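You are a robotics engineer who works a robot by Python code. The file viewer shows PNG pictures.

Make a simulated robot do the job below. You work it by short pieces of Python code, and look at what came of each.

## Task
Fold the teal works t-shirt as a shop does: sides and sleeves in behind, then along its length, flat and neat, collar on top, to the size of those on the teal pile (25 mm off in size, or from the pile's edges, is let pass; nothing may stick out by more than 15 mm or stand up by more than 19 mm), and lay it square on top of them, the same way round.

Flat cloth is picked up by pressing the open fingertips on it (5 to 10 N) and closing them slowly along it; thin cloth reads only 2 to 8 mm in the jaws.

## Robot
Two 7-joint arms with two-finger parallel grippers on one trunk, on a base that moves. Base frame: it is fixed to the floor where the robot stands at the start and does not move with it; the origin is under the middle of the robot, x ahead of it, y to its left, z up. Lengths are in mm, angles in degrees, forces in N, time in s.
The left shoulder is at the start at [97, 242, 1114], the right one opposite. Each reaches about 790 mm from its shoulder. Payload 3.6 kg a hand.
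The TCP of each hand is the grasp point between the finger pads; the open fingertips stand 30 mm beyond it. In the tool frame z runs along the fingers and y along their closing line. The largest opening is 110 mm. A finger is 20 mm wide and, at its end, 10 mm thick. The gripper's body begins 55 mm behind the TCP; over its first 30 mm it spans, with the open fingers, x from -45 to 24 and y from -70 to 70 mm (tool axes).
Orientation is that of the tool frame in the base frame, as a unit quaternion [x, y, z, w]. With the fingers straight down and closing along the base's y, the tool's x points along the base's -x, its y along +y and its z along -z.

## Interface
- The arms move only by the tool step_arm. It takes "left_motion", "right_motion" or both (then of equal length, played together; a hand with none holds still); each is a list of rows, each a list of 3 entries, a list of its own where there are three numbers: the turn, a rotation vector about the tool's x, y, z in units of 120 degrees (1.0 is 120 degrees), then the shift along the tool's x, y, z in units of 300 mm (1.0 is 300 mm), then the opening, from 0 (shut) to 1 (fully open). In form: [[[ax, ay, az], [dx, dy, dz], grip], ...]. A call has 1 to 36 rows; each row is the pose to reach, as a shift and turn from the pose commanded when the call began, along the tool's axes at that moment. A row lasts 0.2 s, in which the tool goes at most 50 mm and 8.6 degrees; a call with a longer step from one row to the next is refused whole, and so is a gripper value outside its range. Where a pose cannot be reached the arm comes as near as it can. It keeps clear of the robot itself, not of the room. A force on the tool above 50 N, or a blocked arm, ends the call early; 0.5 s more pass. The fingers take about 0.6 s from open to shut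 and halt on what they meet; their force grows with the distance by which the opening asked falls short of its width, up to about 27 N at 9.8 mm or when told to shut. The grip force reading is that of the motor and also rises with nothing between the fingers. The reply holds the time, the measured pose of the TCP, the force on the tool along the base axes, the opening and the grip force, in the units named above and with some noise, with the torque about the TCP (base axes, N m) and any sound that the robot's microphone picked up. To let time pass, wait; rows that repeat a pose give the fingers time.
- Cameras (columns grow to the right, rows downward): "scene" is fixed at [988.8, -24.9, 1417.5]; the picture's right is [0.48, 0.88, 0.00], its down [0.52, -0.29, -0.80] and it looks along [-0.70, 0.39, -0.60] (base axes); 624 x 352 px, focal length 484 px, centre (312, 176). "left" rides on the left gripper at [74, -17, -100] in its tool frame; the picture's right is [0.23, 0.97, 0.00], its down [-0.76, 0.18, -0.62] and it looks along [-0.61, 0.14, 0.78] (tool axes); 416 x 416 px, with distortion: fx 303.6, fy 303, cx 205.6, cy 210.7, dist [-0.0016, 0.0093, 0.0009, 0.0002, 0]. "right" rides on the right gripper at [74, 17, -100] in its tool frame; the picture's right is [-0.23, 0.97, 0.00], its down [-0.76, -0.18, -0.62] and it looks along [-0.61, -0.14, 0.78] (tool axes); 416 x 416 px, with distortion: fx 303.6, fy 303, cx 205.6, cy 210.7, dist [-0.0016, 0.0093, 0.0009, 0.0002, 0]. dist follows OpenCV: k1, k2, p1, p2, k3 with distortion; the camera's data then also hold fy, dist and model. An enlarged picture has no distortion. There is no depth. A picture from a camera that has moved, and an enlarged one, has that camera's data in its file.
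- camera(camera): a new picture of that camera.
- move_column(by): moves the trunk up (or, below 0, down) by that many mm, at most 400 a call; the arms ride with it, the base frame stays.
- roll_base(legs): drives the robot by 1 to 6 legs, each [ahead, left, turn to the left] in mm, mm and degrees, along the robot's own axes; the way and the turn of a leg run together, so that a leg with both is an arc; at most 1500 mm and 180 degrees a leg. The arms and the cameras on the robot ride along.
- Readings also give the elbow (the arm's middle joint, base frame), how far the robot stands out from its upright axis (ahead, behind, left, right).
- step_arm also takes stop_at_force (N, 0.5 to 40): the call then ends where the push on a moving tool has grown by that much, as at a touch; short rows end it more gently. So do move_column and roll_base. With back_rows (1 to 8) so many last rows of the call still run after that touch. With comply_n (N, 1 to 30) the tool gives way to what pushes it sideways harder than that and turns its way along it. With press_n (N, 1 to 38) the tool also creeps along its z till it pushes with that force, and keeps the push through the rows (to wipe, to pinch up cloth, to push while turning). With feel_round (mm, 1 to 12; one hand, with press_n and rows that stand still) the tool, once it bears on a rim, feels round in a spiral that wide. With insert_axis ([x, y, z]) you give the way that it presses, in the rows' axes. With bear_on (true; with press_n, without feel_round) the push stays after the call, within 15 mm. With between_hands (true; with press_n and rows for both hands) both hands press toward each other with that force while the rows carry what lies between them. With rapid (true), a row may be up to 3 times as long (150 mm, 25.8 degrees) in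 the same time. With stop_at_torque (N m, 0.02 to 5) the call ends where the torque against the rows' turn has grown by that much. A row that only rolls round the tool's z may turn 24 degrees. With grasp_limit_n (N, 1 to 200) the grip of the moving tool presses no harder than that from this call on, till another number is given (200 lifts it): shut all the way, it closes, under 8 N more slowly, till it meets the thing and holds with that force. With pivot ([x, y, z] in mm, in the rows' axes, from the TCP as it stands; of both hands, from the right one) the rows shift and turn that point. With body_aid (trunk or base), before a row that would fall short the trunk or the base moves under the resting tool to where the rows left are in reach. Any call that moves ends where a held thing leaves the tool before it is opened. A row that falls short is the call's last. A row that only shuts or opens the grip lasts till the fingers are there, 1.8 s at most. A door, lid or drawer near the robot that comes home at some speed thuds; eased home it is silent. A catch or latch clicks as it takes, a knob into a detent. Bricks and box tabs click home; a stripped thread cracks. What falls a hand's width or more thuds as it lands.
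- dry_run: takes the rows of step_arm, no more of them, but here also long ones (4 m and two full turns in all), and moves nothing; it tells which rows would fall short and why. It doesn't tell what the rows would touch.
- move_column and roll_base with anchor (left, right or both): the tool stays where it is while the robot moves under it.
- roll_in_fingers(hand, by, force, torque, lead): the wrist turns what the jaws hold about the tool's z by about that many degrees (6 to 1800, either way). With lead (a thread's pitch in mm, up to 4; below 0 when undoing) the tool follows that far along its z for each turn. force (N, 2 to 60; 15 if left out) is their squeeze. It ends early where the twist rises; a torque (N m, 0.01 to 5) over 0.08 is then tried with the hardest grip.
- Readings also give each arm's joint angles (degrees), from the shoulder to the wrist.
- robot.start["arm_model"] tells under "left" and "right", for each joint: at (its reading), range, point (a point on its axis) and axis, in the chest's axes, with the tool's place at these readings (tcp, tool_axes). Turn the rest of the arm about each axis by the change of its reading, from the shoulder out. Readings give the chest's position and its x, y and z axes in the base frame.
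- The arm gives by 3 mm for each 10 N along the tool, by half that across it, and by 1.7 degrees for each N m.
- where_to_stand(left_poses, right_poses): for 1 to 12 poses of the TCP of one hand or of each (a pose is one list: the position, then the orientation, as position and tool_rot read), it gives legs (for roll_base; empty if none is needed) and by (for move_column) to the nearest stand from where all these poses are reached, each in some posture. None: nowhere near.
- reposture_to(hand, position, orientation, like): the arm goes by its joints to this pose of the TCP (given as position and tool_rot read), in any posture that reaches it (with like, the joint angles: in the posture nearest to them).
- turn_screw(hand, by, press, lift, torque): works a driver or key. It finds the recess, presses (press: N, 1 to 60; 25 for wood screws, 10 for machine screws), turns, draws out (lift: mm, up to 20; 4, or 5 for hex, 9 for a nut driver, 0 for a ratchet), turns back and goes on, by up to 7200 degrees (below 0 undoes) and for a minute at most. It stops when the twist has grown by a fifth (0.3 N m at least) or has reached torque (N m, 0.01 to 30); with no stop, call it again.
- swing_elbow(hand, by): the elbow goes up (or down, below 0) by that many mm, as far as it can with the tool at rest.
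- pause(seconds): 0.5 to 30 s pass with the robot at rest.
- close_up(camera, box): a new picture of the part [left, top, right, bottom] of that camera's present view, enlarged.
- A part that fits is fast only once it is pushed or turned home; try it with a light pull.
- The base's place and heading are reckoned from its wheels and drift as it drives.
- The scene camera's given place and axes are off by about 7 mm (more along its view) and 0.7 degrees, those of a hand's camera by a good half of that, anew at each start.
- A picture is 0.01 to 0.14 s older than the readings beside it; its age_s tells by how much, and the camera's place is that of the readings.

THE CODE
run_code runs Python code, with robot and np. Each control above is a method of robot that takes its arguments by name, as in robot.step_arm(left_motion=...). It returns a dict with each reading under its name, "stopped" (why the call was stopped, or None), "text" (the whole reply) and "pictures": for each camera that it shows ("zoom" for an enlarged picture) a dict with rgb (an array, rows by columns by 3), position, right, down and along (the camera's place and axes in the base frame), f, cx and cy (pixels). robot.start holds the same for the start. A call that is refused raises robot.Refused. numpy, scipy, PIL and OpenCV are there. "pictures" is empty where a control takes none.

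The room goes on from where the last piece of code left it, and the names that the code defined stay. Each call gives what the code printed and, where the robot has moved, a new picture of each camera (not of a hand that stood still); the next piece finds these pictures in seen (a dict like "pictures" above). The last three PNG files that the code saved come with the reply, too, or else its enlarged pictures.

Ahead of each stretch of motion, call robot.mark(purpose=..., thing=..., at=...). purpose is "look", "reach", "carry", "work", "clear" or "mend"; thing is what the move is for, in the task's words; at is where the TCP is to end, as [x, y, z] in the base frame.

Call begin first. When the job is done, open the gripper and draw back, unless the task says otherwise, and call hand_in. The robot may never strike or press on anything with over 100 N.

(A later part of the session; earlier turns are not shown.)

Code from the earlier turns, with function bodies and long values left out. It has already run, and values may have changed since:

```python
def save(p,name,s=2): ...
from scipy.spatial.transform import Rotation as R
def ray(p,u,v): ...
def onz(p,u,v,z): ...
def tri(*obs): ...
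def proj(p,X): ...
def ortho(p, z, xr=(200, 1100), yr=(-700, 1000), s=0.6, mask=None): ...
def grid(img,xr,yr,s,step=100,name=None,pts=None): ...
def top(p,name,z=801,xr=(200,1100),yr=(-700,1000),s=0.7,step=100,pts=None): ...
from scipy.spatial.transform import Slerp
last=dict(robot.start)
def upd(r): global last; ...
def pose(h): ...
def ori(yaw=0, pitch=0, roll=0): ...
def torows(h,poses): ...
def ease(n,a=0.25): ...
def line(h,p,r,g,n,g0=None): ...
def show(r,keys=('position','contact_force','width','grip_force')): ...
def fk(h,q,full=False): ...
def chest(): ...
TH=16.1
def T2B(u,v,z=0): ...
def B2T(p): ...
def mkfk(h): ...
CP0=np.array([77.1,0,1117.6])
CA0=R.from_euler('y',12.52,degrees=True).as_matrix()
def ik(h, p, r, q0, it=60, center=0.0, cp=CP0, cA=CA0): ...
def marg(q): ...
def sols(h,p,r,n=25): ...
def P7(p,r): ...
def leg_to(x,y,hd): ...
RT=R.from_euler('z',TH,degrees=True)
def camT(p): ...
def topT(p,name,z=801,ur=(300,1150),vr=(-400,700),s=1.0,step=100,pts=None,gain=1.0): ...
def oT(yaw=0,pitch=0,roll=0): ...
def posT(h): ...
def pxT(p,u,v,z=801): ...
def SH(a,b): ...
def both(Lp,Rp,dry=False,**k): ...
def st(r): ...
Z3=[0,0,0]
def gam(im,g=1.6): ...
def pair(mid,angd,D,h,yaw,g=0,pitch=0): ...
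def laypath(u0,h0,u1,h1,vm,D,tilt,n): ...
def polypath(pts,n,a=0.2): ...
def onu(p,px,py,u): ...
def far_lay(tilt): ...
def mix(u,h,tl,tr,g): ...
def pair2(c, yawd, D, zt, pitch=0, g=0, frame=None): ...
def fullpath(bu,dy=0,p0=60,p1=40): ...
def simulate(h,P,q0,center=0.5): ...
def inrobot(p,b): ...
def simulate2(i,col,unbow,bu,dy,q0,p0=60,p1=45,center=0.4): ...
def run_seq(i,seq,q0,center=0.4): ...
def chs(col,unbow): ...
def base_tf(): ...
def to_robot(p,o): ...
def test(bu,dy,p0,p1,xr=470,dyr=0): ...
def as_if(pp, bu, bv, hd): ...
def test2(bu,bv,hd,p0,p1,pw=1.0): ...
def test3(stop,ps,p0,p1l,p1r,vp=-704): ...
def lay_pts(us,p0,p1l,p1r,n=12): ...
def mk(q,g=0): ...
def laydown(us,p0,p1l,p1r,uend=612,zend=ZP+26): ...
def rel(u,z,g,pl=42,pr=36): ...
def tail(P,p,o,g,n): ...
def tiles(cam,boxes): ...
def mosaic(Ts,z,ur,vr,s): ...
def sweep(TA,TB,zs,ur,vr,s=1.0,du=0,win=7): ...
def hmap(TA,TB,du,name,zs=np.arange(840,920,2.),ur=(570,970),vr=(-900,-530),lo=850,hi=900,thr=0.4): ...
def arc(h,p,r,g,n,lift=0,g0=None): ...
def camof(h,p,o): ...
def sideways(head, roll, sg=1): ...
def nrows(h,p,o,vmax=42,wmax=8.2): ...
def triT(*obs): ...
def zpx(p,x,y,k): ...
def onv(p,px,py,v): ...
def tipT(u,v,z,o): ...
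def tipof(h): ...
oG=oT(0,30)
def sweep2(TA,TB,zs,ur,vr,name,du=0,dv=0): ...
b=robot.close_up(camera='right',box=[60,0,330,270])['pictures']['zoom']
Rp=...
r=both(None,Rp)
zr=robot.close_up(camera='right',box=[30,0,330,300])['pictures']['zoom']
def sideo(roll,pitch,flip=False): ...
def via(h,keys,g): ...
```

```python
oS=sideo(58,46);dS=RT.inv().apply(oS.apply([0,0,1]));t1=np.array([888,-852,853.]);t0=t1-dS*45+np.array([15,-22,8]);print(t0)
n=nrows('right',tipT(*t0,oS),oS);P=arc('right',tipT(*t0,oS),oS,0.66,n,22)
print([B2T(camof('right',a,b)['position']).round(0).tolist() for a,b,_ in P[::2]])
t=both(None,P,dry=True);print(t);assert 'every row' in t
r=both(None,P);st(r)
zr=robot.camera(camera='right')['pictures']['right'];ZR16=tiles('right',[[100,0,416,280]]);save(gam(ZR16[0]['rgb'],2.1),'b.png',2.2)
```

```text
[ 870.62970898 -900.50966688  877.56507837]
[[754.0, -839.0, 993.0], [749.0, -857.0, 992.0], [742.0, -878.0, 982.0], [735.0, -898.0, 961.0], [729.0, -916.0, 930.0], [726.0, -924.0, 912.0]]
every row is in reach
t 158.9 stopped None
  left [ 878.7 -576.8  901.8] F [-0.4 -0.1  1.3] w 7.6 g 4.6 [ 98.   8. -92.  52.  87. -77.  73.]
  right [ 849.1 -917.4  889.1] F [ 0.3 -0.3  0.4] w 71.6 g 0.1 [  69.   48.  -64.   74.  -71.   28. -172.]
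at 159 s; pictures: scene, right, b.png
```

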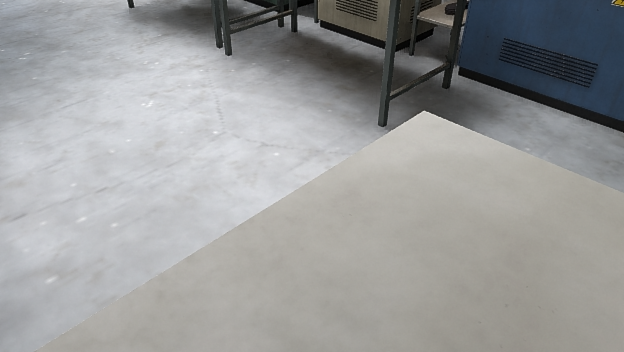

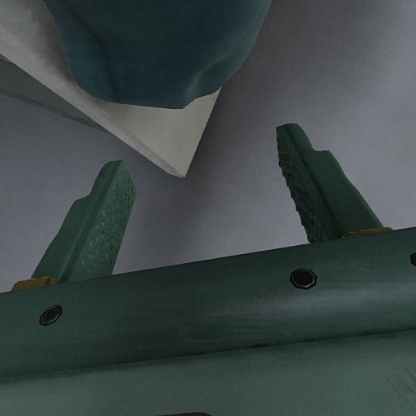

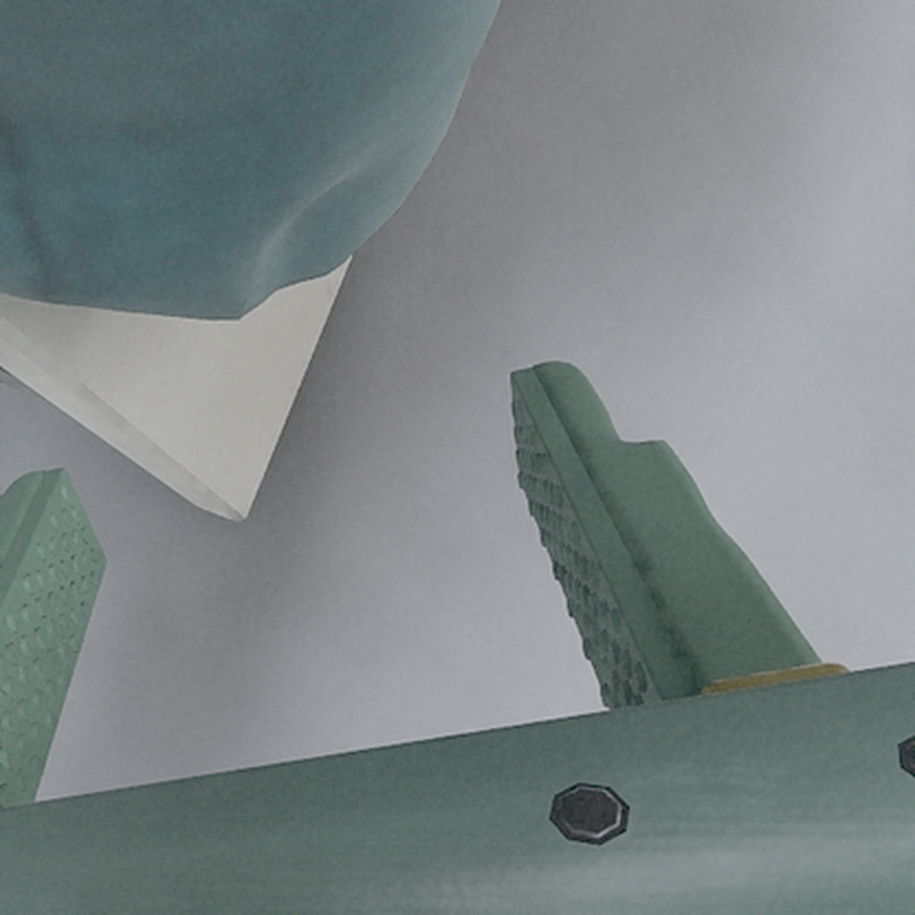

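```python
prev=camof('right',T2B(869.2,-853.5,941.6),oG);z16=ZR16[0]
print('corner',triT(zpx(z16,240,318,2.2),(prev,30+345/1.8/1.387,232/1.8/1.387)))
print('notch',triT(zpx(z16,275,291,2.2),(prev,30+398/1.8/1.387,250/1.8/1.387)))
print('rim',triT(zpx(z16,335,271,2.2),(prev,30+450/1.8/1.387,283/1.8/1.387)))
for n,(x,y) in dict(seamend=(50,300),mid=(150,312)).items(): print(n,[onu(z16,x/2.2,y/2.2,u) for u in(880,890,900)])
print('low sil',[[onv(zr,x,y,v) for v in(-870,-885)] for x,y in((75,80),(60,35),(50,5))])
```

```text
corner (array([ 897.4, -871. ,  848.2]), [3.7, 3.7])
notch (array([ 906.7, -859.9,  849.3]), [3.5, 3.5])
rim (array([ 914. , -848.4,  857.6]), [3.3, 3.3])
seamend [array([ 880. , -882.5,  815. ]), array([ 890. , -879.8,  808.7]), array([ 900. , -877.2,  802.3])]
mid [array([ 880. , -878.2,  835.1]), array([ 890. , -875.3,  830. ]), array([ 900. , -872.4,  825. ])]
low sil [[array([ 909.9, -870. ,  760.1]), array([ 858.2, -885. ,  803.1])], [array([ 848.7, -870. ,  794.3]), array([ 814.2, -885. ,  827.7])], [array([ 825.8, -870. ,  807.1]), array([ 797.8, -885. ,  836.9])]]
at 159 s; pictures: none, as the robot has not moved
```

```python
oS=sideo(57,46)
P=line('right',tipT(879,-855,846,oS),oS,0.62,5,0.65);t=both(None,P,dry=True);print(t)
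r=both(None,P,stop_at_force=8);st(r);print(tipof('right'))
b=robot.close_up(camera='right',box=[60,0,330,270])['pictures']['zoom'];save(gam(b['rgb'],2.1),'a.png',1.6)
if r['stopped'] is None:
    r=upd(robot.step_arm(right_motion=[[Z3,Z3,g] for g in(0.4,0.2,0,0)]));st(r)
    b=robot.close_up(camera='right',box=[60,0,330,270])['pictures']['zoom'];save(gam(b['rgb'],2.1),'b.png',1.6)
```

```text
every row is in reach
t 161.5 stopped None
  left [ 878.7 -576.8  901.8] F [-0.4 -0.2  1.4] w 7.6 g 4.1 [ 98.   8. -92.  52.  87. -77.  73.]
  right [ 857.7 -872.5  857.6] F [ 0.3 -0.3  0.5] w 68.4 g 0.1 [  69.   42.  -68.   72.  -75.   21. -166.]
[ 879.3 -855.   846.3]
t 168.5 stopped None
  left [ 878.6 -576.8  901.9] F [-0.6 -0.7  1.3] w 7.6 g 3.9 [ 98.   8. -92.  52.  87. -77.  73.]
  right [ 857.8 -872.3  857.6] F [ 0.1 -0.   2.2] w 7.9 g 10.5 [  69.   42.  -68.   72.  -75.   21. -167.]
at 169 s; pictures: scene, right, a.png, b.png
```

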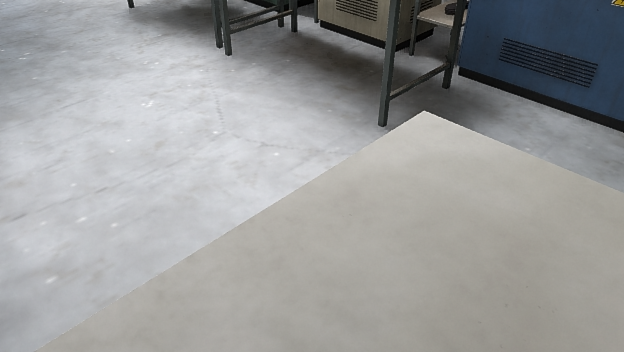

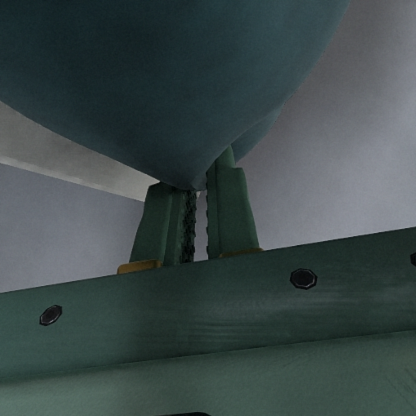

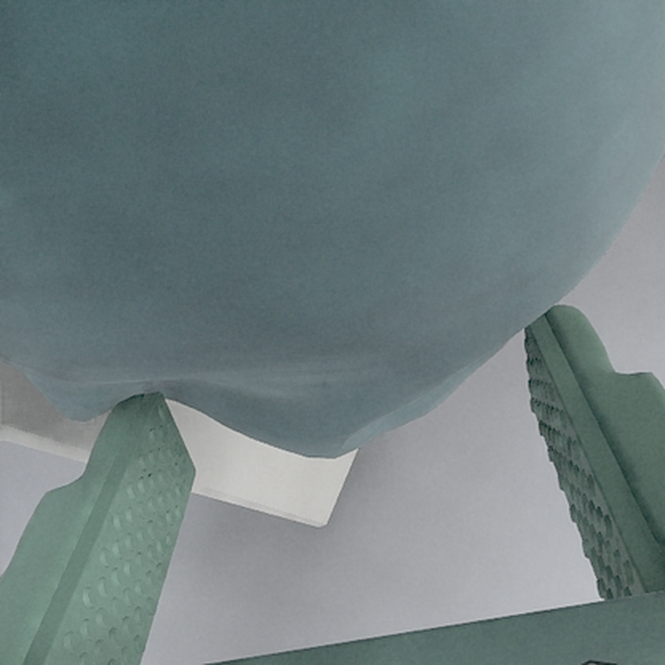

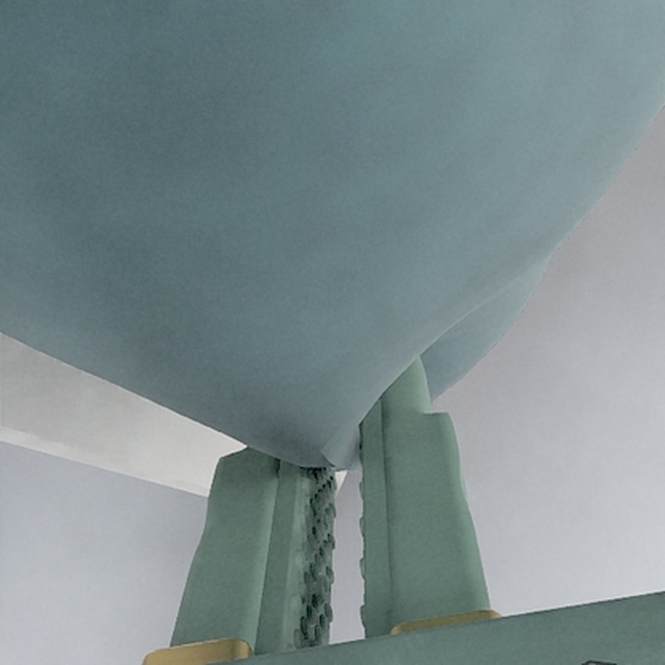

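```python
tL=tipof('left');tR=tipof('right');print(tL,tR)
Lp=[];Rp=[]
for s in ease(18,0.2):
    th=np.radians(3+87*s);rad=298-8*s
    u=590+rad*np.cos(th);z=860+rad*np.sin(th);k=min(1,s*2.5)
    ol=oT(0,30+22*s);orr=sideo(57*(1-min(1,s*1.4)),46+6*s)
    Lp.append((tipT(u+(tL[0]-887.6)*(1-k),-577+12*s,z,ol),ol,0))
    Rp.append((tipT(u+(tR[0]-887.6)*(1-k),-855+8*s,z+(tR[2]-875.6)*(1-min(1,s*3.5)),orr),orr,0))
print([B2T(a+b.apply([0,0,30])).round(0).tolist() for a,b,_ in Rp[:6]])
t=both(Lp,Rp,dry=True);print(t)
```

```text
[ 893.7 -576.7  876. ] [ 879.5 -854.8  846.3]
[[879.0, -855.0, 856.0], [878.0, -855.0, 875.0], [874.0, -854.0, 904.0], [868.0, -854.0, 939.0], [858.0, -853.0, 974.0], [846.0, -853.0, 1005.0]]
every row is in reach
at 170 s; pictures: scene
```

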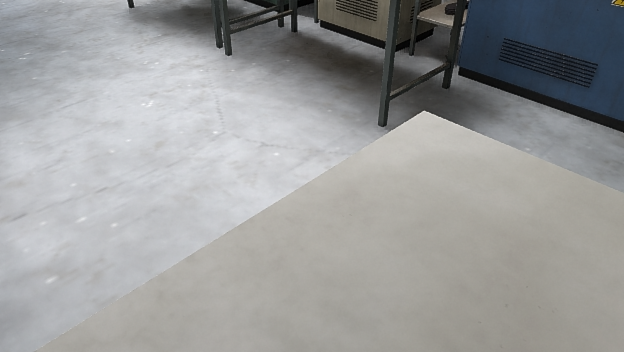

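```python
robot.mark(purpose='mend',thing='teal t-shirt, take it off the pile',at=Lp[-1][0].round().tolist())
r=both(Lp[:6],Rp[:6]);st(r)
A={k:robot.camera(camera=k)['pictures'][k] for k in('left','right')}
save(np.hstack([gam(A['left']['rgb'],2.1),gam(A['right']['rgb'],2)]),'a.png',1.5)
if r['stopped'] is None and min(last['left_width'],last['right_width'])>3:
    r=both(Lp[6:],Rp[6:]);st(r)
    A={k:robot.camera(camera=k)['pictures'][k] for k in('left','right')}
    save(np.hstack([gam(A['left']['rgb'],2.1),gam(A['right']['rgb'],2)]),'b.png',1.5)
```

```text
t 171.5 stopped None
  left [ 831.3 -573.7 1028.6] F [-0.6 -0.7 -0.2] w 7.2 g 3.6 [112.  18. -92.  78.  93. -90.  90.]
  right [ 823.6 -863.4 1022.1] F [0.1 0.4 0.2] w 7.6 g 9.7 [ 105.   51.  -90.   97. -126.   47. -120.]
t 175.1 stopped None
  left [ 567.3 -565.9 1168.1] F [-0.3 -0.5 -0.2] w 7.2 g 3.4 [ 150.   29.  -93.  134.  119. -109.  140.]
  right [ 566.4 -848.3 1167.5] F [ 0.4  0.1 -0.5] w 7.2 g 8.5 [ 150.   57.  -94.  143. -130.  105. -126.]
at 175 s; pictures: scene, right, left, a.png, b.png
```

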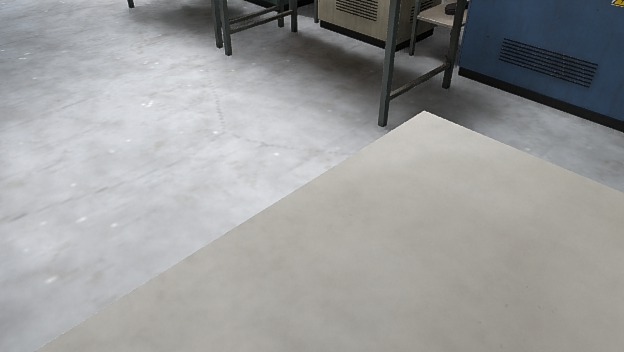

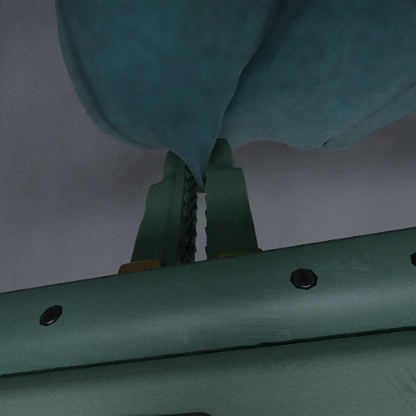

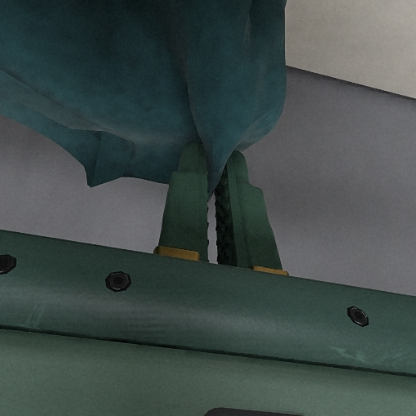

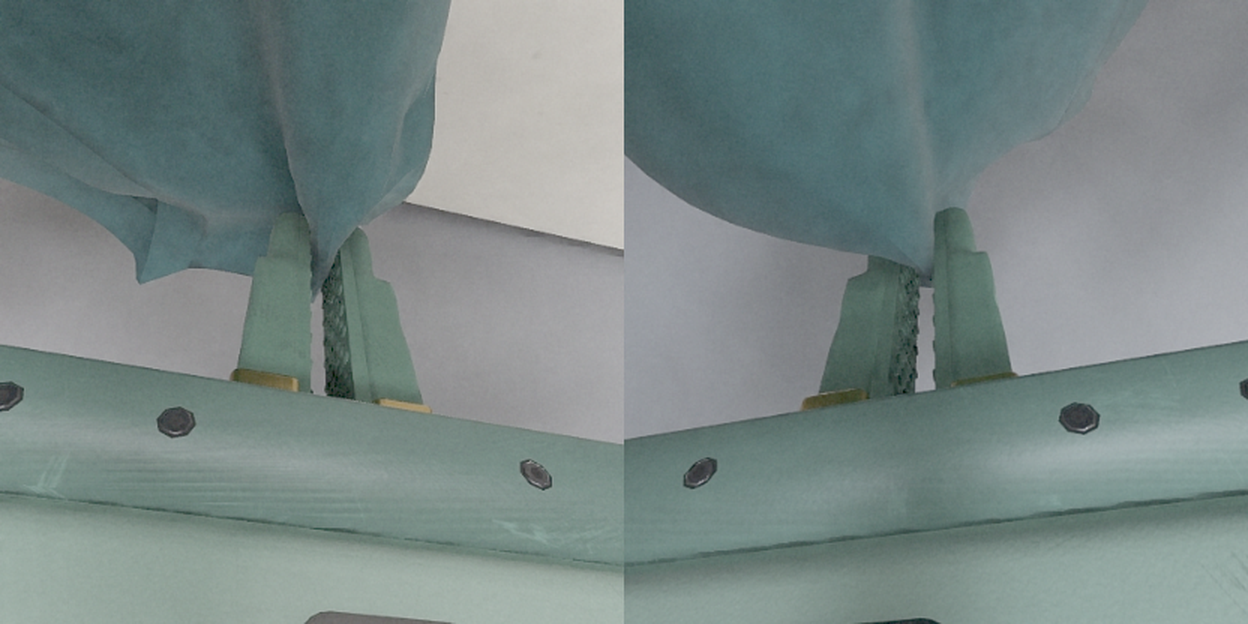

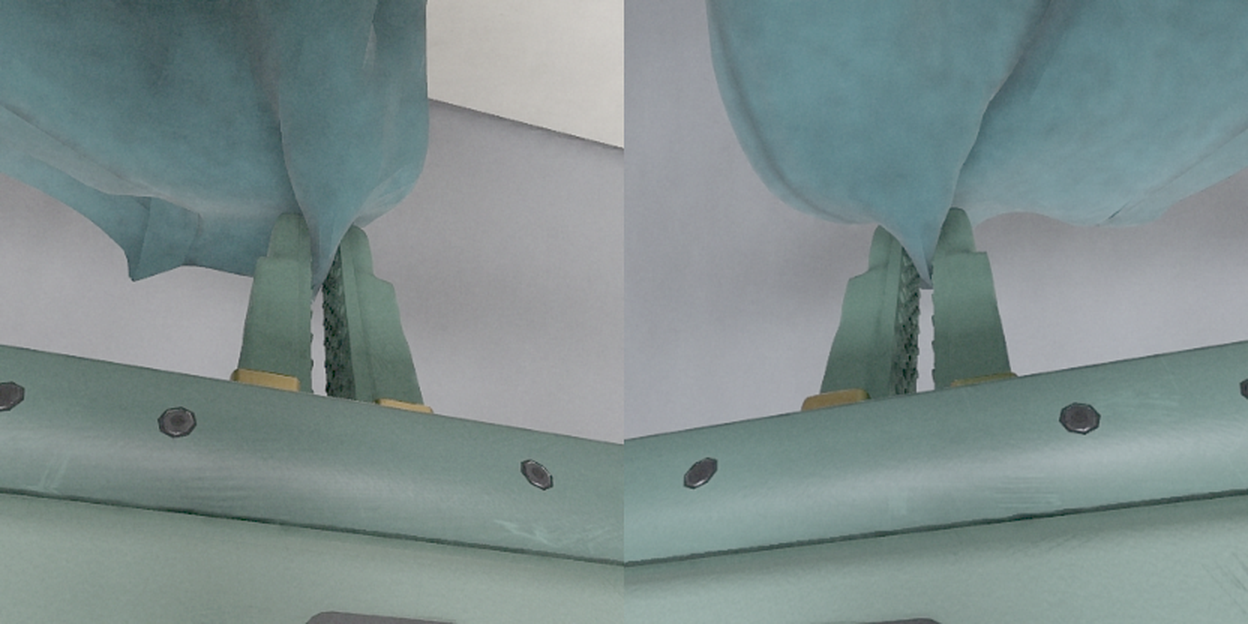

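```python
def duo(mid,psi,D,z,pitch,g=0,frame=None,pr=None):
    Rz=R.from_euler('z',psi,degrees=True);out=[]
    for s,pt in((1,pitch),(-1,pitch if pr is None else pr)):
        o=Rz*ori(0,pt);p=np.array([mid[0],mid[1],z])+Rz.apply([0,s*D/2,0])-o.apply([0,0,30])
        out.append((p,o,g) if frame=='robot' else (RT.apply(p),RT*o,g))
    return out
def rob(du,dv,hd): return R.from_euler('z',-hd,degrees=True).apply([du,dv,0])[:2]
qL0=np.array(last['left_joint angles']);qR0=np.array(last['right_joint angles'])
def feas(two,c,qs,n=6):
    res=[]
    for i,h in enumerate(('left','right')):
        q,e,el=ik(h,two[i][0],two[i][1],qs[i],it=70,center=0.3,cp=c[0],cA=c[1]);res.append((q,e))
    return res
hi=(np.array([19.5,0,1490.]),R.from_euler('y',3.1,degrees=True).as_matrix());lo=(CP0,CA0)
for hd in(-40,-50,-60):
    for nm,c,z,pt in(('hi',hi,1480,65),('mid',lo,1000,65),('lo',lo,835,70)):
        s=''
        for dl in(150,220,290,360,430,500):
            f=feas(duo(rob(540,-dl,hd),-90-hd,290,z,pt,frame='robot'),c,([110,20,-90,80,90,-80,90],[110,30,-110,80,-110,60,-120]))
            s+=' %d:(%d,%d)'%(dl,f[0][1],f[1][1])
        print(hd,nm,s)
```

```text
-40 hi  150:(0,133) 220:(0,348) 290:(0,8) 360:(0,0) 430:(93,0) 500:(127,0)
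-40 mid  150:(0,335) 220:(0,321) 290:(0,111) 360:(0,0) 430:(0,0) 500:(100,0)
-40 lo  150:(0,219) 220:(0,89) 290:(0,107) 360:(0,12) 430:(6,0) 500:(178,0)
-50 hi  150:(0,442) 220:(0,298) 290:(0,326) 360:(0,14) 430:(0,0) 500:(428,0)
-50 mid  150:(0,144) 220:(0,242) 290:(0,134) 360:(0,30) 430:(0,0) 500:(0,0)
-50 lo  150:(0,314) 220:(0,460) 290:(0,107) 360:(0,165) 430:(0,25) 500:(18,0)
-60 hi  150:(0,152) 220:(0,320) 290:(0,76) 360:(0,178) 430:(0,328) 500:(2,25)
-60 mid  150:(0,181) 220:(0,158) 290:(0,101) 360:(0,471) 430:(0,184) 500:(0,15)
-60 lo  150:(0,198) 220:(0,161) 290:(0,127) 360:(0,96) 430:(0,128) 500:(0,218)
at 175 s; pictures: none, as the robot has not moved
```

```python
def duo2(mid,psi,D,z,yl,pl,yr,pr,g=0,frame=None,dz=0):
    Rz=R.from_euler('z',psi,degrees=True);out=[]
    for s,y,pt in((1,yl,pl),(-1,yr,pr)):
        o=ori(y,pt);p=np.array([mid[0],mid[1],z+s*dz])+Rz.apply([0,s*D/2,0])-o.apply([0,0,30])
        out.append((p,o,g) if frame=='robot' else (RT.apply(p),RT*o,g))
    return out
for hd,yl,yr in((-30,-45,0),(-40,-40,0),(-40,-40,15),(-50,-35,10)):
    for nm,c,z,pt in(('hi',hi,1480,62),('mid',lo,1000,62),('lo',lo,835,62)):
        s=''
        for dl in(80,150,220,290,360,430):
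            f=feas(duo2(rob(540,-dl,hd),-90-hd,290,z,yl,pt,yr,pt,frame='robot'),c,([110,20,-90,80,90,-80,90],[110,30,-110,80,-110,60,-120]))
            s+=' %d:(%d,%d)'%(dl,f[0][1],f[1][1])
        print(hd,yl,yr,nm,s)
```

```text
-30 -45 0 hi  80:(0,0) 150:(0,0) 220:(0,0) 290:(0,0) 360:(11,0) 430:(331,0)
-30 -45 0 mid  80:(0,51) 150:(0,0) 220:(0,0) 290:(0,0) 360:(0,0) 430:(0,11)
-30 -45 0 lo  80:(0,57) 150:(0,30) 220:(0,15) 290:(0,18) 360:(0,45) 430:(98,62)
-40 -40 0 hi  80:(0,82) 150:(0,0) 220:(0,0) 290:(0,0) 360:(0,0) 430:(154,0)
-40 -40 0 mid  80:(0,425) 150:(0,9) 220:(0,0) 290:(0,0) 360:(0,0) 430:(0,0)
-40 -40 0 lo  80:(0,90) 150:(0,55) 220:(0,25) 290:(0,7) 360:(0,10) 430:(0,28)
-40 -40 15 hi  80:(0,0) 150:(0,0) 220:(0,0) 290:(0,0) 360:(0,0) 430:(154,0)
-40 -40 15 mid  80:(0,24) 150:(0,0) 220:(0,0) 290:(0,0) 360:(0,2) 430:(0,53)
-40 -40 15 lo  80:(0,85) 150:(0,46) 220:(0,30) 290:(0,38) 360:(0,43) 430:(0,56)
-50 -35 10 hi  80:(0,51) 150:(0,0) 220:(0,0) 290:(0,0) 360:(0,0) 430:(0,0)
-50 -35 10 mid  80:(0,83) 150:(0,261) 220:(0,0) 290:(0,0) 360:(0,0) 430:(0,0)
-50 -35 10 lo  80:(0,118) 150:(0,84) 220:(0,46) 290:(0,22) 360:(0,10) 430:(0,16)
at 175 s; pictures: none, as the robot has not moved
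```

```python
r=upd(robot.move_column(by=370));st(r);print(r['chest position'],tipof('left'),tipof('right'))
def toT(two):
    t,Rb=base_tf();return [(t+Rb.apply(p),Rb*o,g) for p,o,g in two]
def goto2(two,n=None,g=0,lift=0):
    if n is None:n=max(nrows('left',*two[0][:2],vmax=30,wmax=6),nrows('right',*two[1][:2],vmax=30,wmax=6))
    return arc('left',two[0][0],two[0][1],g,n,lift),arc('right',two[1][0],two[1][1],g,n,lift)
# turn as a pair, keeping the spacing
t_,Rb_=base_tf();m0=Rb_.inv().apply((T2B(*tipof('left'))+T2B(*tipof('right')))/2-t_);D0=np.linalg.norm(tipof('left')-tipof('right'));print(m0,D0)
m1=rob(540,-340,-40)
pp=[toT(duo2(m0[:2]+(m1-m0[:2])*s,0.5*(1-s)-50*s,D0+6*s,m0[2]+8*s,0.5*(1-s)-40*s,52+8*s,0,52+6*s,frame='robot')) for s in ease(14)]
Lp,Rp=zip(*pp);print(both(Lp,Rp,dry=True))
```

```text
t 181.5 stopped None
  left [ 566.9 -565.7 1537. ] F [-0.2 -0.8 -0.3] w 7.2 g 2.9 [ 143.   27. -110.  124.  105.  -88.  124.]
  right [ 566.9 -847.9 1537.2] F [ 0.1  0.3 -0.6] w 7.2 g 8.8 [ 130.   53.  -96.  132. -137.   99. -131.]
[324.6, -579.1, 1488.4] [ 590.6 -565.6 1518.7] [ 590.6 -847.7 1518.8]
[ 444.08713276  -53.44517    1518.75      ] 282.1000177242107
every row is in reach
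at 182 s; pictures: scene, right, left
```

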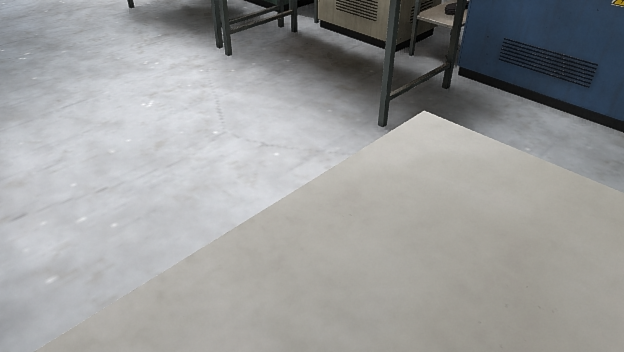

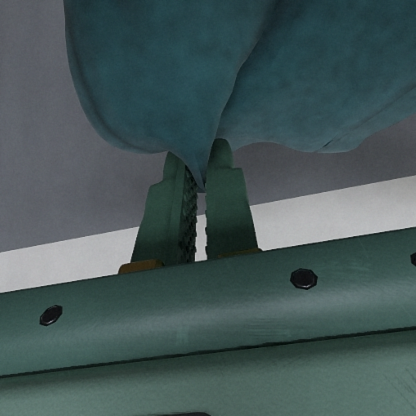

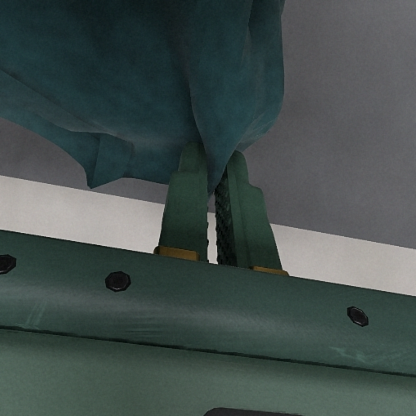

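```python
robot.mark(purpose='mend',thing='teal t-shirt, lay it face down on the table',at=T2B(770,740,850).round().tolist())
r=both(Lp,Rp);st(r);DS=D0+6
if r['stopped'] is None:
    tg=T2B(85,330);lg=leg_to(tg[0],tg[1],TH-40);print(lg)
    r=upd(robot.roll_base(legs=[lg]));st(r);print(B2T(r['robot x, y, heading'][:2]),r['robot x, y, heading'][2]-TH,tipof('left'),tipof('right'),r['stands out'])
z=robot.camera(camera='scene')['pictures']['scene'];save(gam(z['rgb'],1.9),'a.png',2)
```

```text
t 185.1 stopped None
  left [ 870.9 -459.6 1540.8] F [-1.8 -1.5 -0.5] w 6.8 g 2.8 [101.  20. -76.  32. 128. -65. -16.]
  right [ 645.  -659.9 1543. ] F [ 1.5  0.6 -0.5] w 7.2 g 9.0 [ 125.   14.  -98.  103. -146.   98. -118.]
[-405.1024535764573, 915.3622269512724, -39.5]
t 192.7 stopped None
  left [ 752.    23.7 1541.3] F [-2.4  0.3 -0.6] w 4.3 g 27.2 [101.  20. -76.  32. 128. -65. -16.]
  right [ 449.7   18.3 1543.9] F [ 1.5 -0.3 -0.6] w 6.8 g 7.9 [ 125.   14.  -98.  103. -146.   98. -118.]
[ 80.19189799 346.34557814   0.        ] -41.2 [ 756.1   -1.9 1526.2] [ 468.8    1.6 1527.9] [750.0, 310.0, 390.0, 350.0]
at 193 s; pictures: scene, right, left, a.png
```

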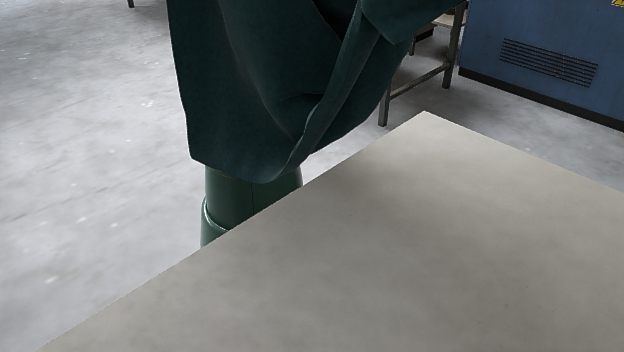

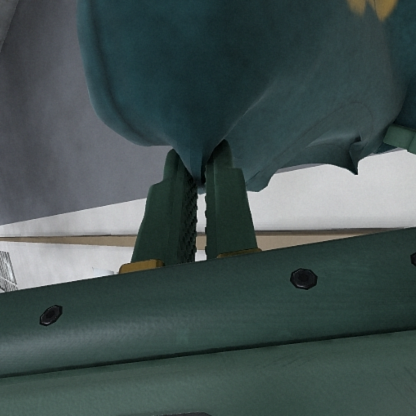

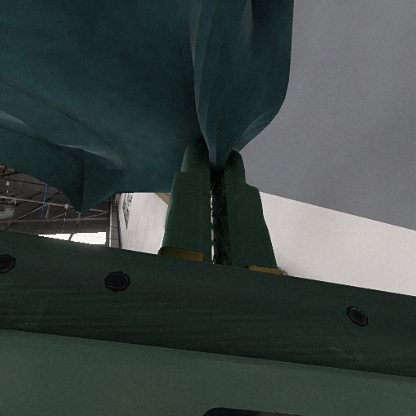

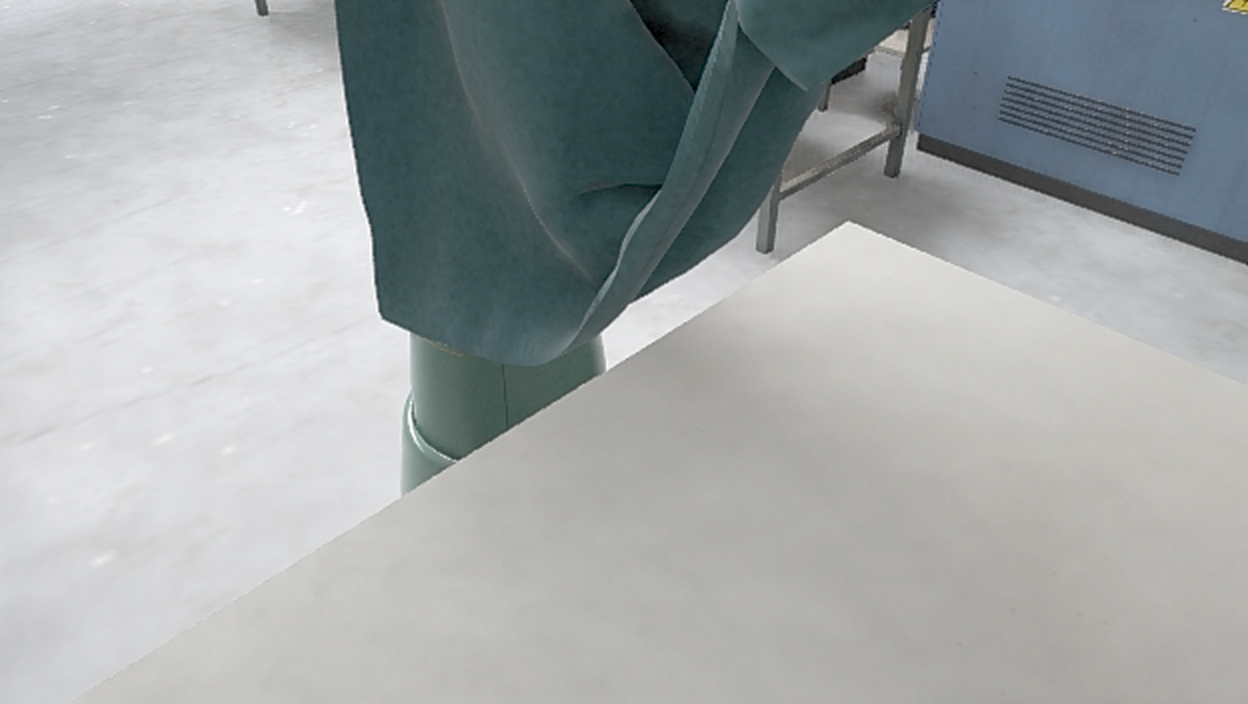

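```python
Sc=robot.camera(camera='scene')['pictures']['scene']
for n,(x,y) in dict(cornerL=(190,158),low=(268,182),fold=(315,150),r=(370,118),cuff=(403,45),up=(366,0),leftedge=(168,0)).items(): print(n,[onv(Sc,x,y,v) for v in(-50,0,50)])
z=robot.close_up(camera='scene',box=[140,0,500,203])['pictures']['zoom'];save(gam(z['rgb'],2.3),'a.png',2)
a=robot.close_up(camera='left',box=[0,0,300,300])['pictures']['zoom'];b=robot.close_up(camera='right',box=[116,0,416,300])['pictures']['zoom']
save(np.hstack([gam(a['rgb'],2.3),gam(b['rgb'],2.1)]),'b.png',1.7)
r=upd(robot.pause(seconds=0.5)) if False else None
```

```text
cornerL [array([ 476.8,  -50. , 1070.9]), array([ 382.9,    0. , 1001. ]), array([288.9,  50. , 931.1])]
low [array([ 630.9,  -50. , 1115.7]), array([ 568. ,    0. , 1054.9]), array([505.1,  50. , 994.1])]
fold [array([ 698.5,  -50. , 1186.8]), array([ 649.3,    0. , 1140.3]), array([ 600. ,   50. , 1093.8])]
r [array([ 754.6,  -50. , 1241. ]), array([ 716.7,    0. , 1205.5]), array([ 678.7,   50. , 1169.9])]
cuff [array([ 775.8,  -50. , 1302.1]), array([ 742.1,    0. , 1278.8]), array([ 708.4,   50. , 1255.5])]
up [array([ 743.8,  -50. , 1323.1]), array([ 703.6,    0. , 1304. ]), array([ 663.5,   50. , 1285. ])]
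leftedge [array([ 490.6,  -50. , 1269.6]), array([ 399.4,    0. , 1239.8]), array([ 308.2,   50. , 1210. ])]
at 195 s; pictures: a.png, b.png
```

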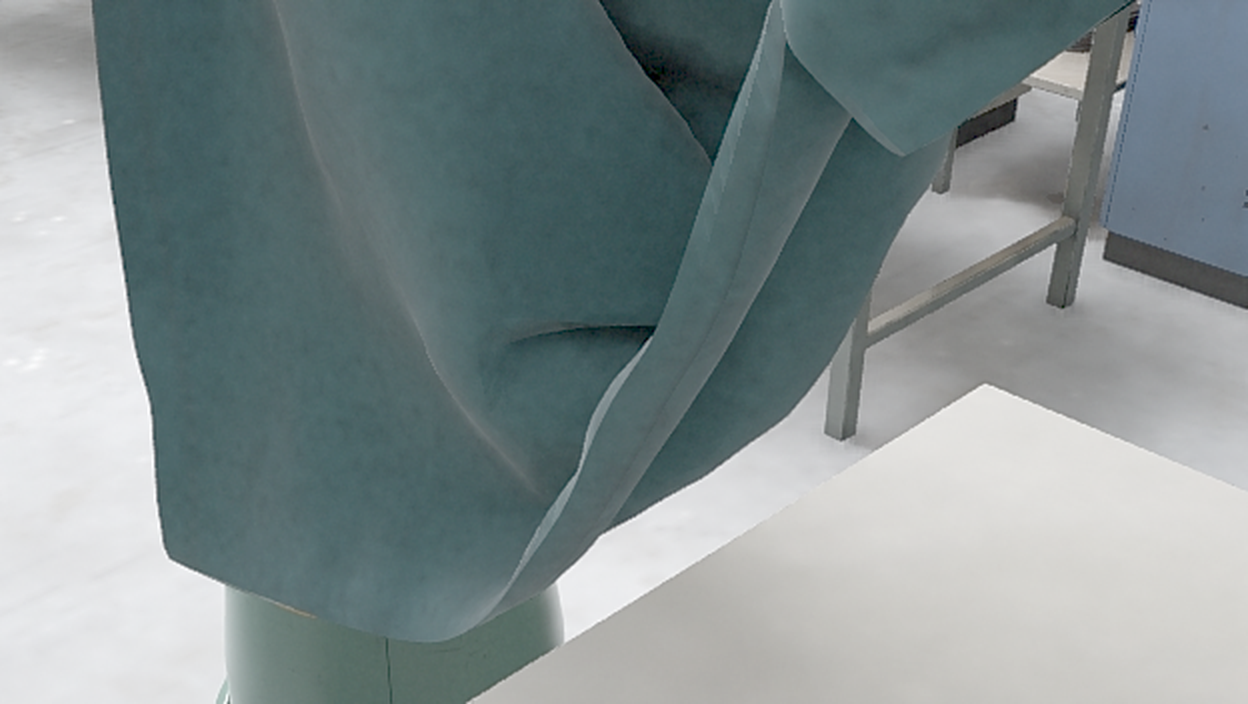

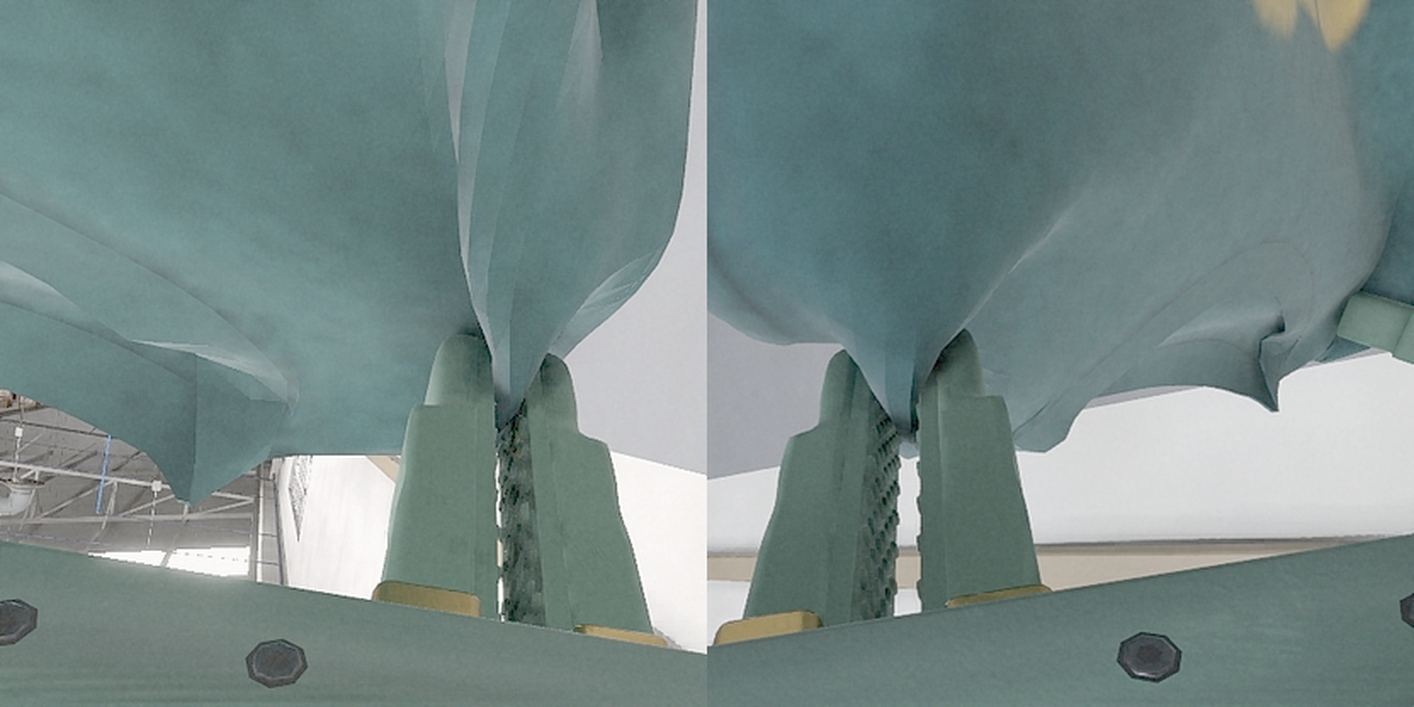

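```python
S0=Sc
r=upd(robot.move_column(by=-170));st(r);print(tipof('left'),tipof('right'))
Sc=robot.camera(camera='scene')['pictures']['scene'];save(gam(Sc['rgb'],2.2),'a.png',2)
z=robot.close_up(camera='scene',box=[180,0,540,203])['pictures']['zoom'];save(gam(z['rgb'],2.3),'b.png',2)
```

```text
t 198.0 stopped None
  left [ 750.9   21.9 1372.2] F [-2.4 -0.1 -0.3] w 4.3 g 26.3 [ 91.  19. -35.  45.  94. -81.  -2.]
  right [ 449.5   16.9 1373.9] F [ 1.5 -0.5 -0.6] w 6.8 g 7.9 [ 141.   12. -111.  106. -131.   84. -106.]
[ 755.1   -3.7 1357.1] [4.6860e+02 2.0000e-01 1.3579e+03]
at 199 s; pictures: scene, right, left, a.png, b.png
```

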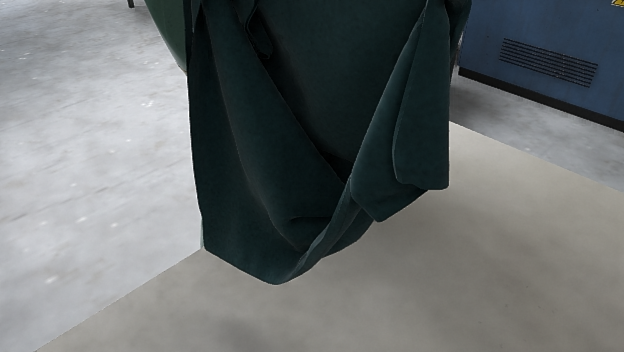

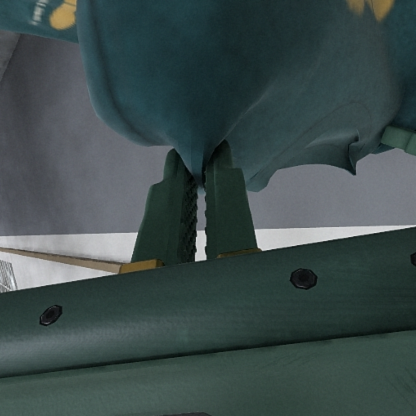

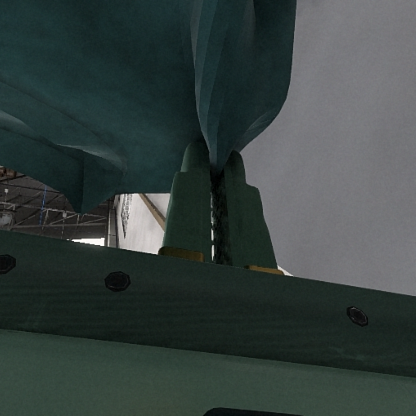

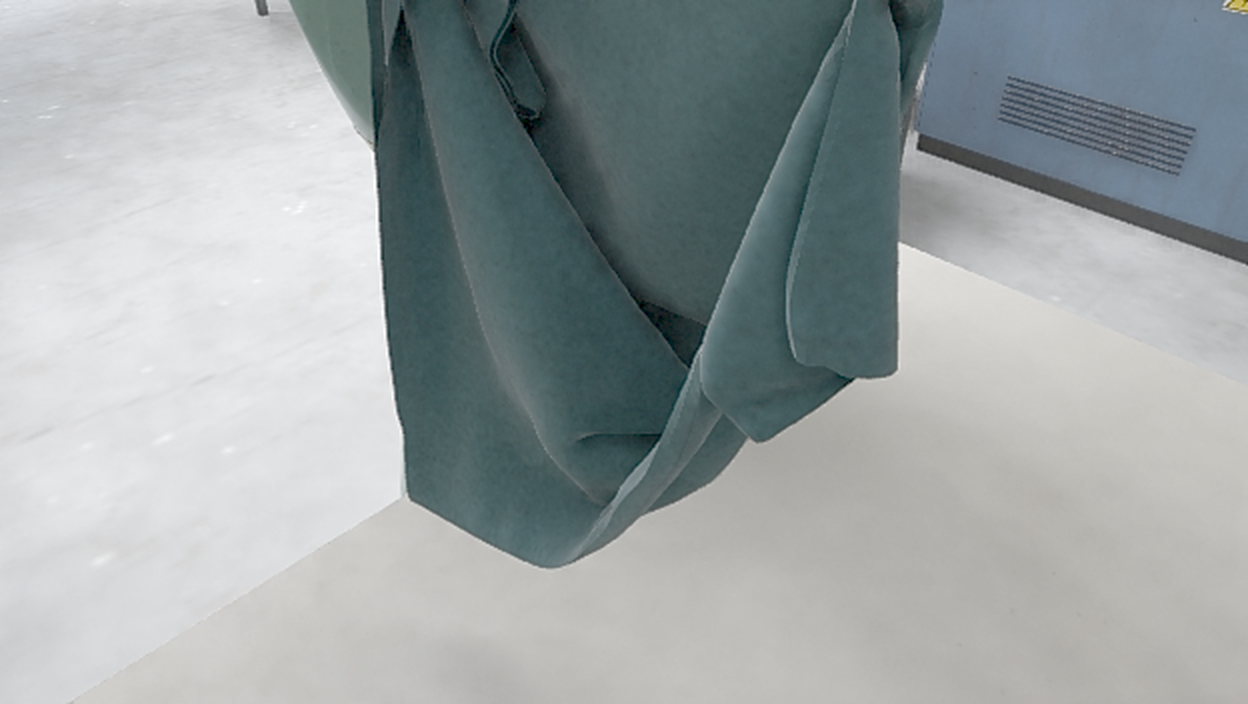

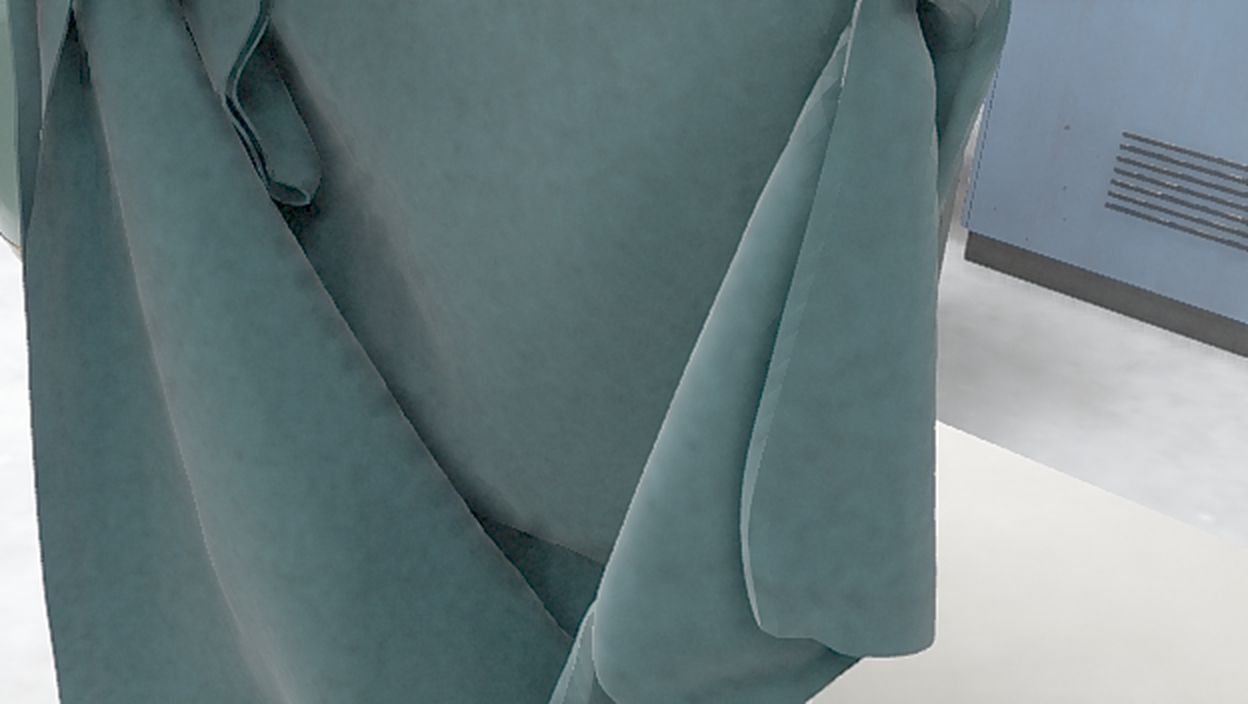

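```python
def shifted(p,dz): q=dict(p);q['position']=np.array(p['position'])+[0,0,dz];return q
for n,(a,b) in dict(corner=((190,158),(205,248)),low=((268,182),(275,284)),tipA=((403,45),(379,221))).items():
    X,e=tri((shifted(S0,-169),*a),(Sc,*b));print(n,B2T(X).round(0),e)
def slide(dv,dz,n,du=0,dD=0,dpl=0,dpr=0,g=0):
    out=[]
    for h,sg,dp in(('left',1,dpl),('right',-1,dpr)):
        p0,o0=pose(h);t0=p0+o0.apply([0,0,30]);P=[]
        for s in ease(n):
            o=o0*R.from_euler('y',dp*s,degrees=True);P.append((t0+T2B((du+sg*dD/2)*s,dv*s,dz*s)-o.apply([0,0,30]),o,g))
        out.append(P)
    return out
o=oT(0,30)*R.from_euler('y',10,degrees=True);print('pitch check',RT.inv().apply(o.apply([0,0,1])).round(2))
Lp,Rp=slide(100,-190,11,du=15,dD=-6);t=both(Lp,Rp,dry=True);print(t)
```

```text
corner [446. -35. 879.] [1.0, 1.0]
low [606. -30. 923.] [0.0, 0.0]
tipA [ 751.  -17. 1117.] [1.6, 1.6]
pitch check [ 0.34 -0.   -0.94]
every row is in reach
at 199 s; pictures: scene
```

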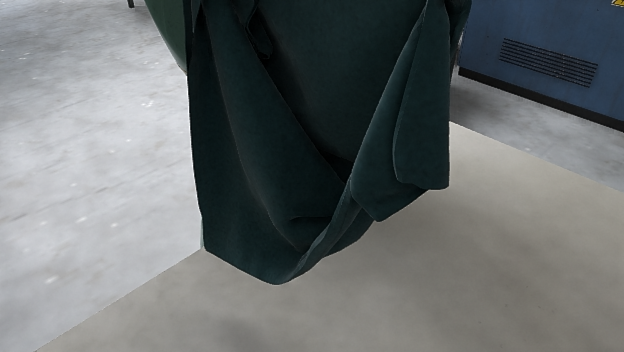

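```python
def slidepath(pts,n,dD=0,dpl=0,dpr=0,g=0):
    # pts: (dv,dz,du) from the present fingertips
    path=polypath([(0,0,0)]+list(pts),n);ss=ease(n,0.2);out=[]
    for h,sg,dp in(('left',1,dpl),('right',-1,dpr)):
        p0,o0=pose(h);t0=p0+o0.apply([0,0,30]);P=[]
        for (dv,dz,du),s in zip(path,ss):
            o=o0*R.from_euler('y',-dp*s,degrees=True);P.append((t0+T2B(du+sg*dD/2*min(1,3*s),dv,dz)-o.apply([0,0,30]),o,g))
        out.append(P)
    return out
Lp,Rp=slidepath([(10,-60,3),(115,-185,15)],11,dD=-6);t=both(Lp,Rp,dry=True);print(t);assert 'every row' in t
r=both(Lp,Rp);st(r)
def drive(u,v,hd,**k):
    tg=T2B(u,v);r=upd(robot.roll_base(legs=[leg_to(tg[0],tg[1],TH+hd)],**k));st(r);print(' base',B2T(r['robot x, y, heading'][:2]).round(0),round(r['robot x, y, heading'][2]-TH,1),tipof('left'),tipof('right'));return r
r=drive(62,580,-41)
Sc=robot.camera(camera='scene')['pictures']['scene'];save(gam(Sc['rgb'],2.0),'a.png',2)
print(proj(Sc,[T2B(*tipof('left')),T2B(*tipof('right'))])[0]*2)
```

```text
every row is in reach
t 201.9 stopped None
  left [ 763.6  137.5 1185.6] F [-1.4 -0.3 -0.6] w 4.3 g 26.7 [ 56.  39. -28.  75.  97. -70. -10.]
  right [ 467.5  132.  1188.2] F [ 0.7 -0.6 -0.5] w 6.8 g 7.5 [ 126.  -14. -118.  106. -148.   93.  -78.]
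t 204.6 stopped None
  left [ 743.4  375.4 1186. ] F [-1.7  0.4 -0.7] w 4.3 g 27.2 [ 56.  39. -28.  75.  98. -70. -11.]
  right [ 447.5  369.8 1188.3] F [ 0.8 -0.5 -0.6] w 6.8 g 8.0 [ 126.  -14. -118.  106. -148.   93.  -78.]
 base [ 64. 588.   0.] -40.9 [ 747.6  349.7 1170.9] [ 466.7  353.2 1172.3]
[[1119.33836992  108.31771309]
 [ 776.52060189    9.01476939]]
at 205 s; pictures: scene, right, left, a.png
```

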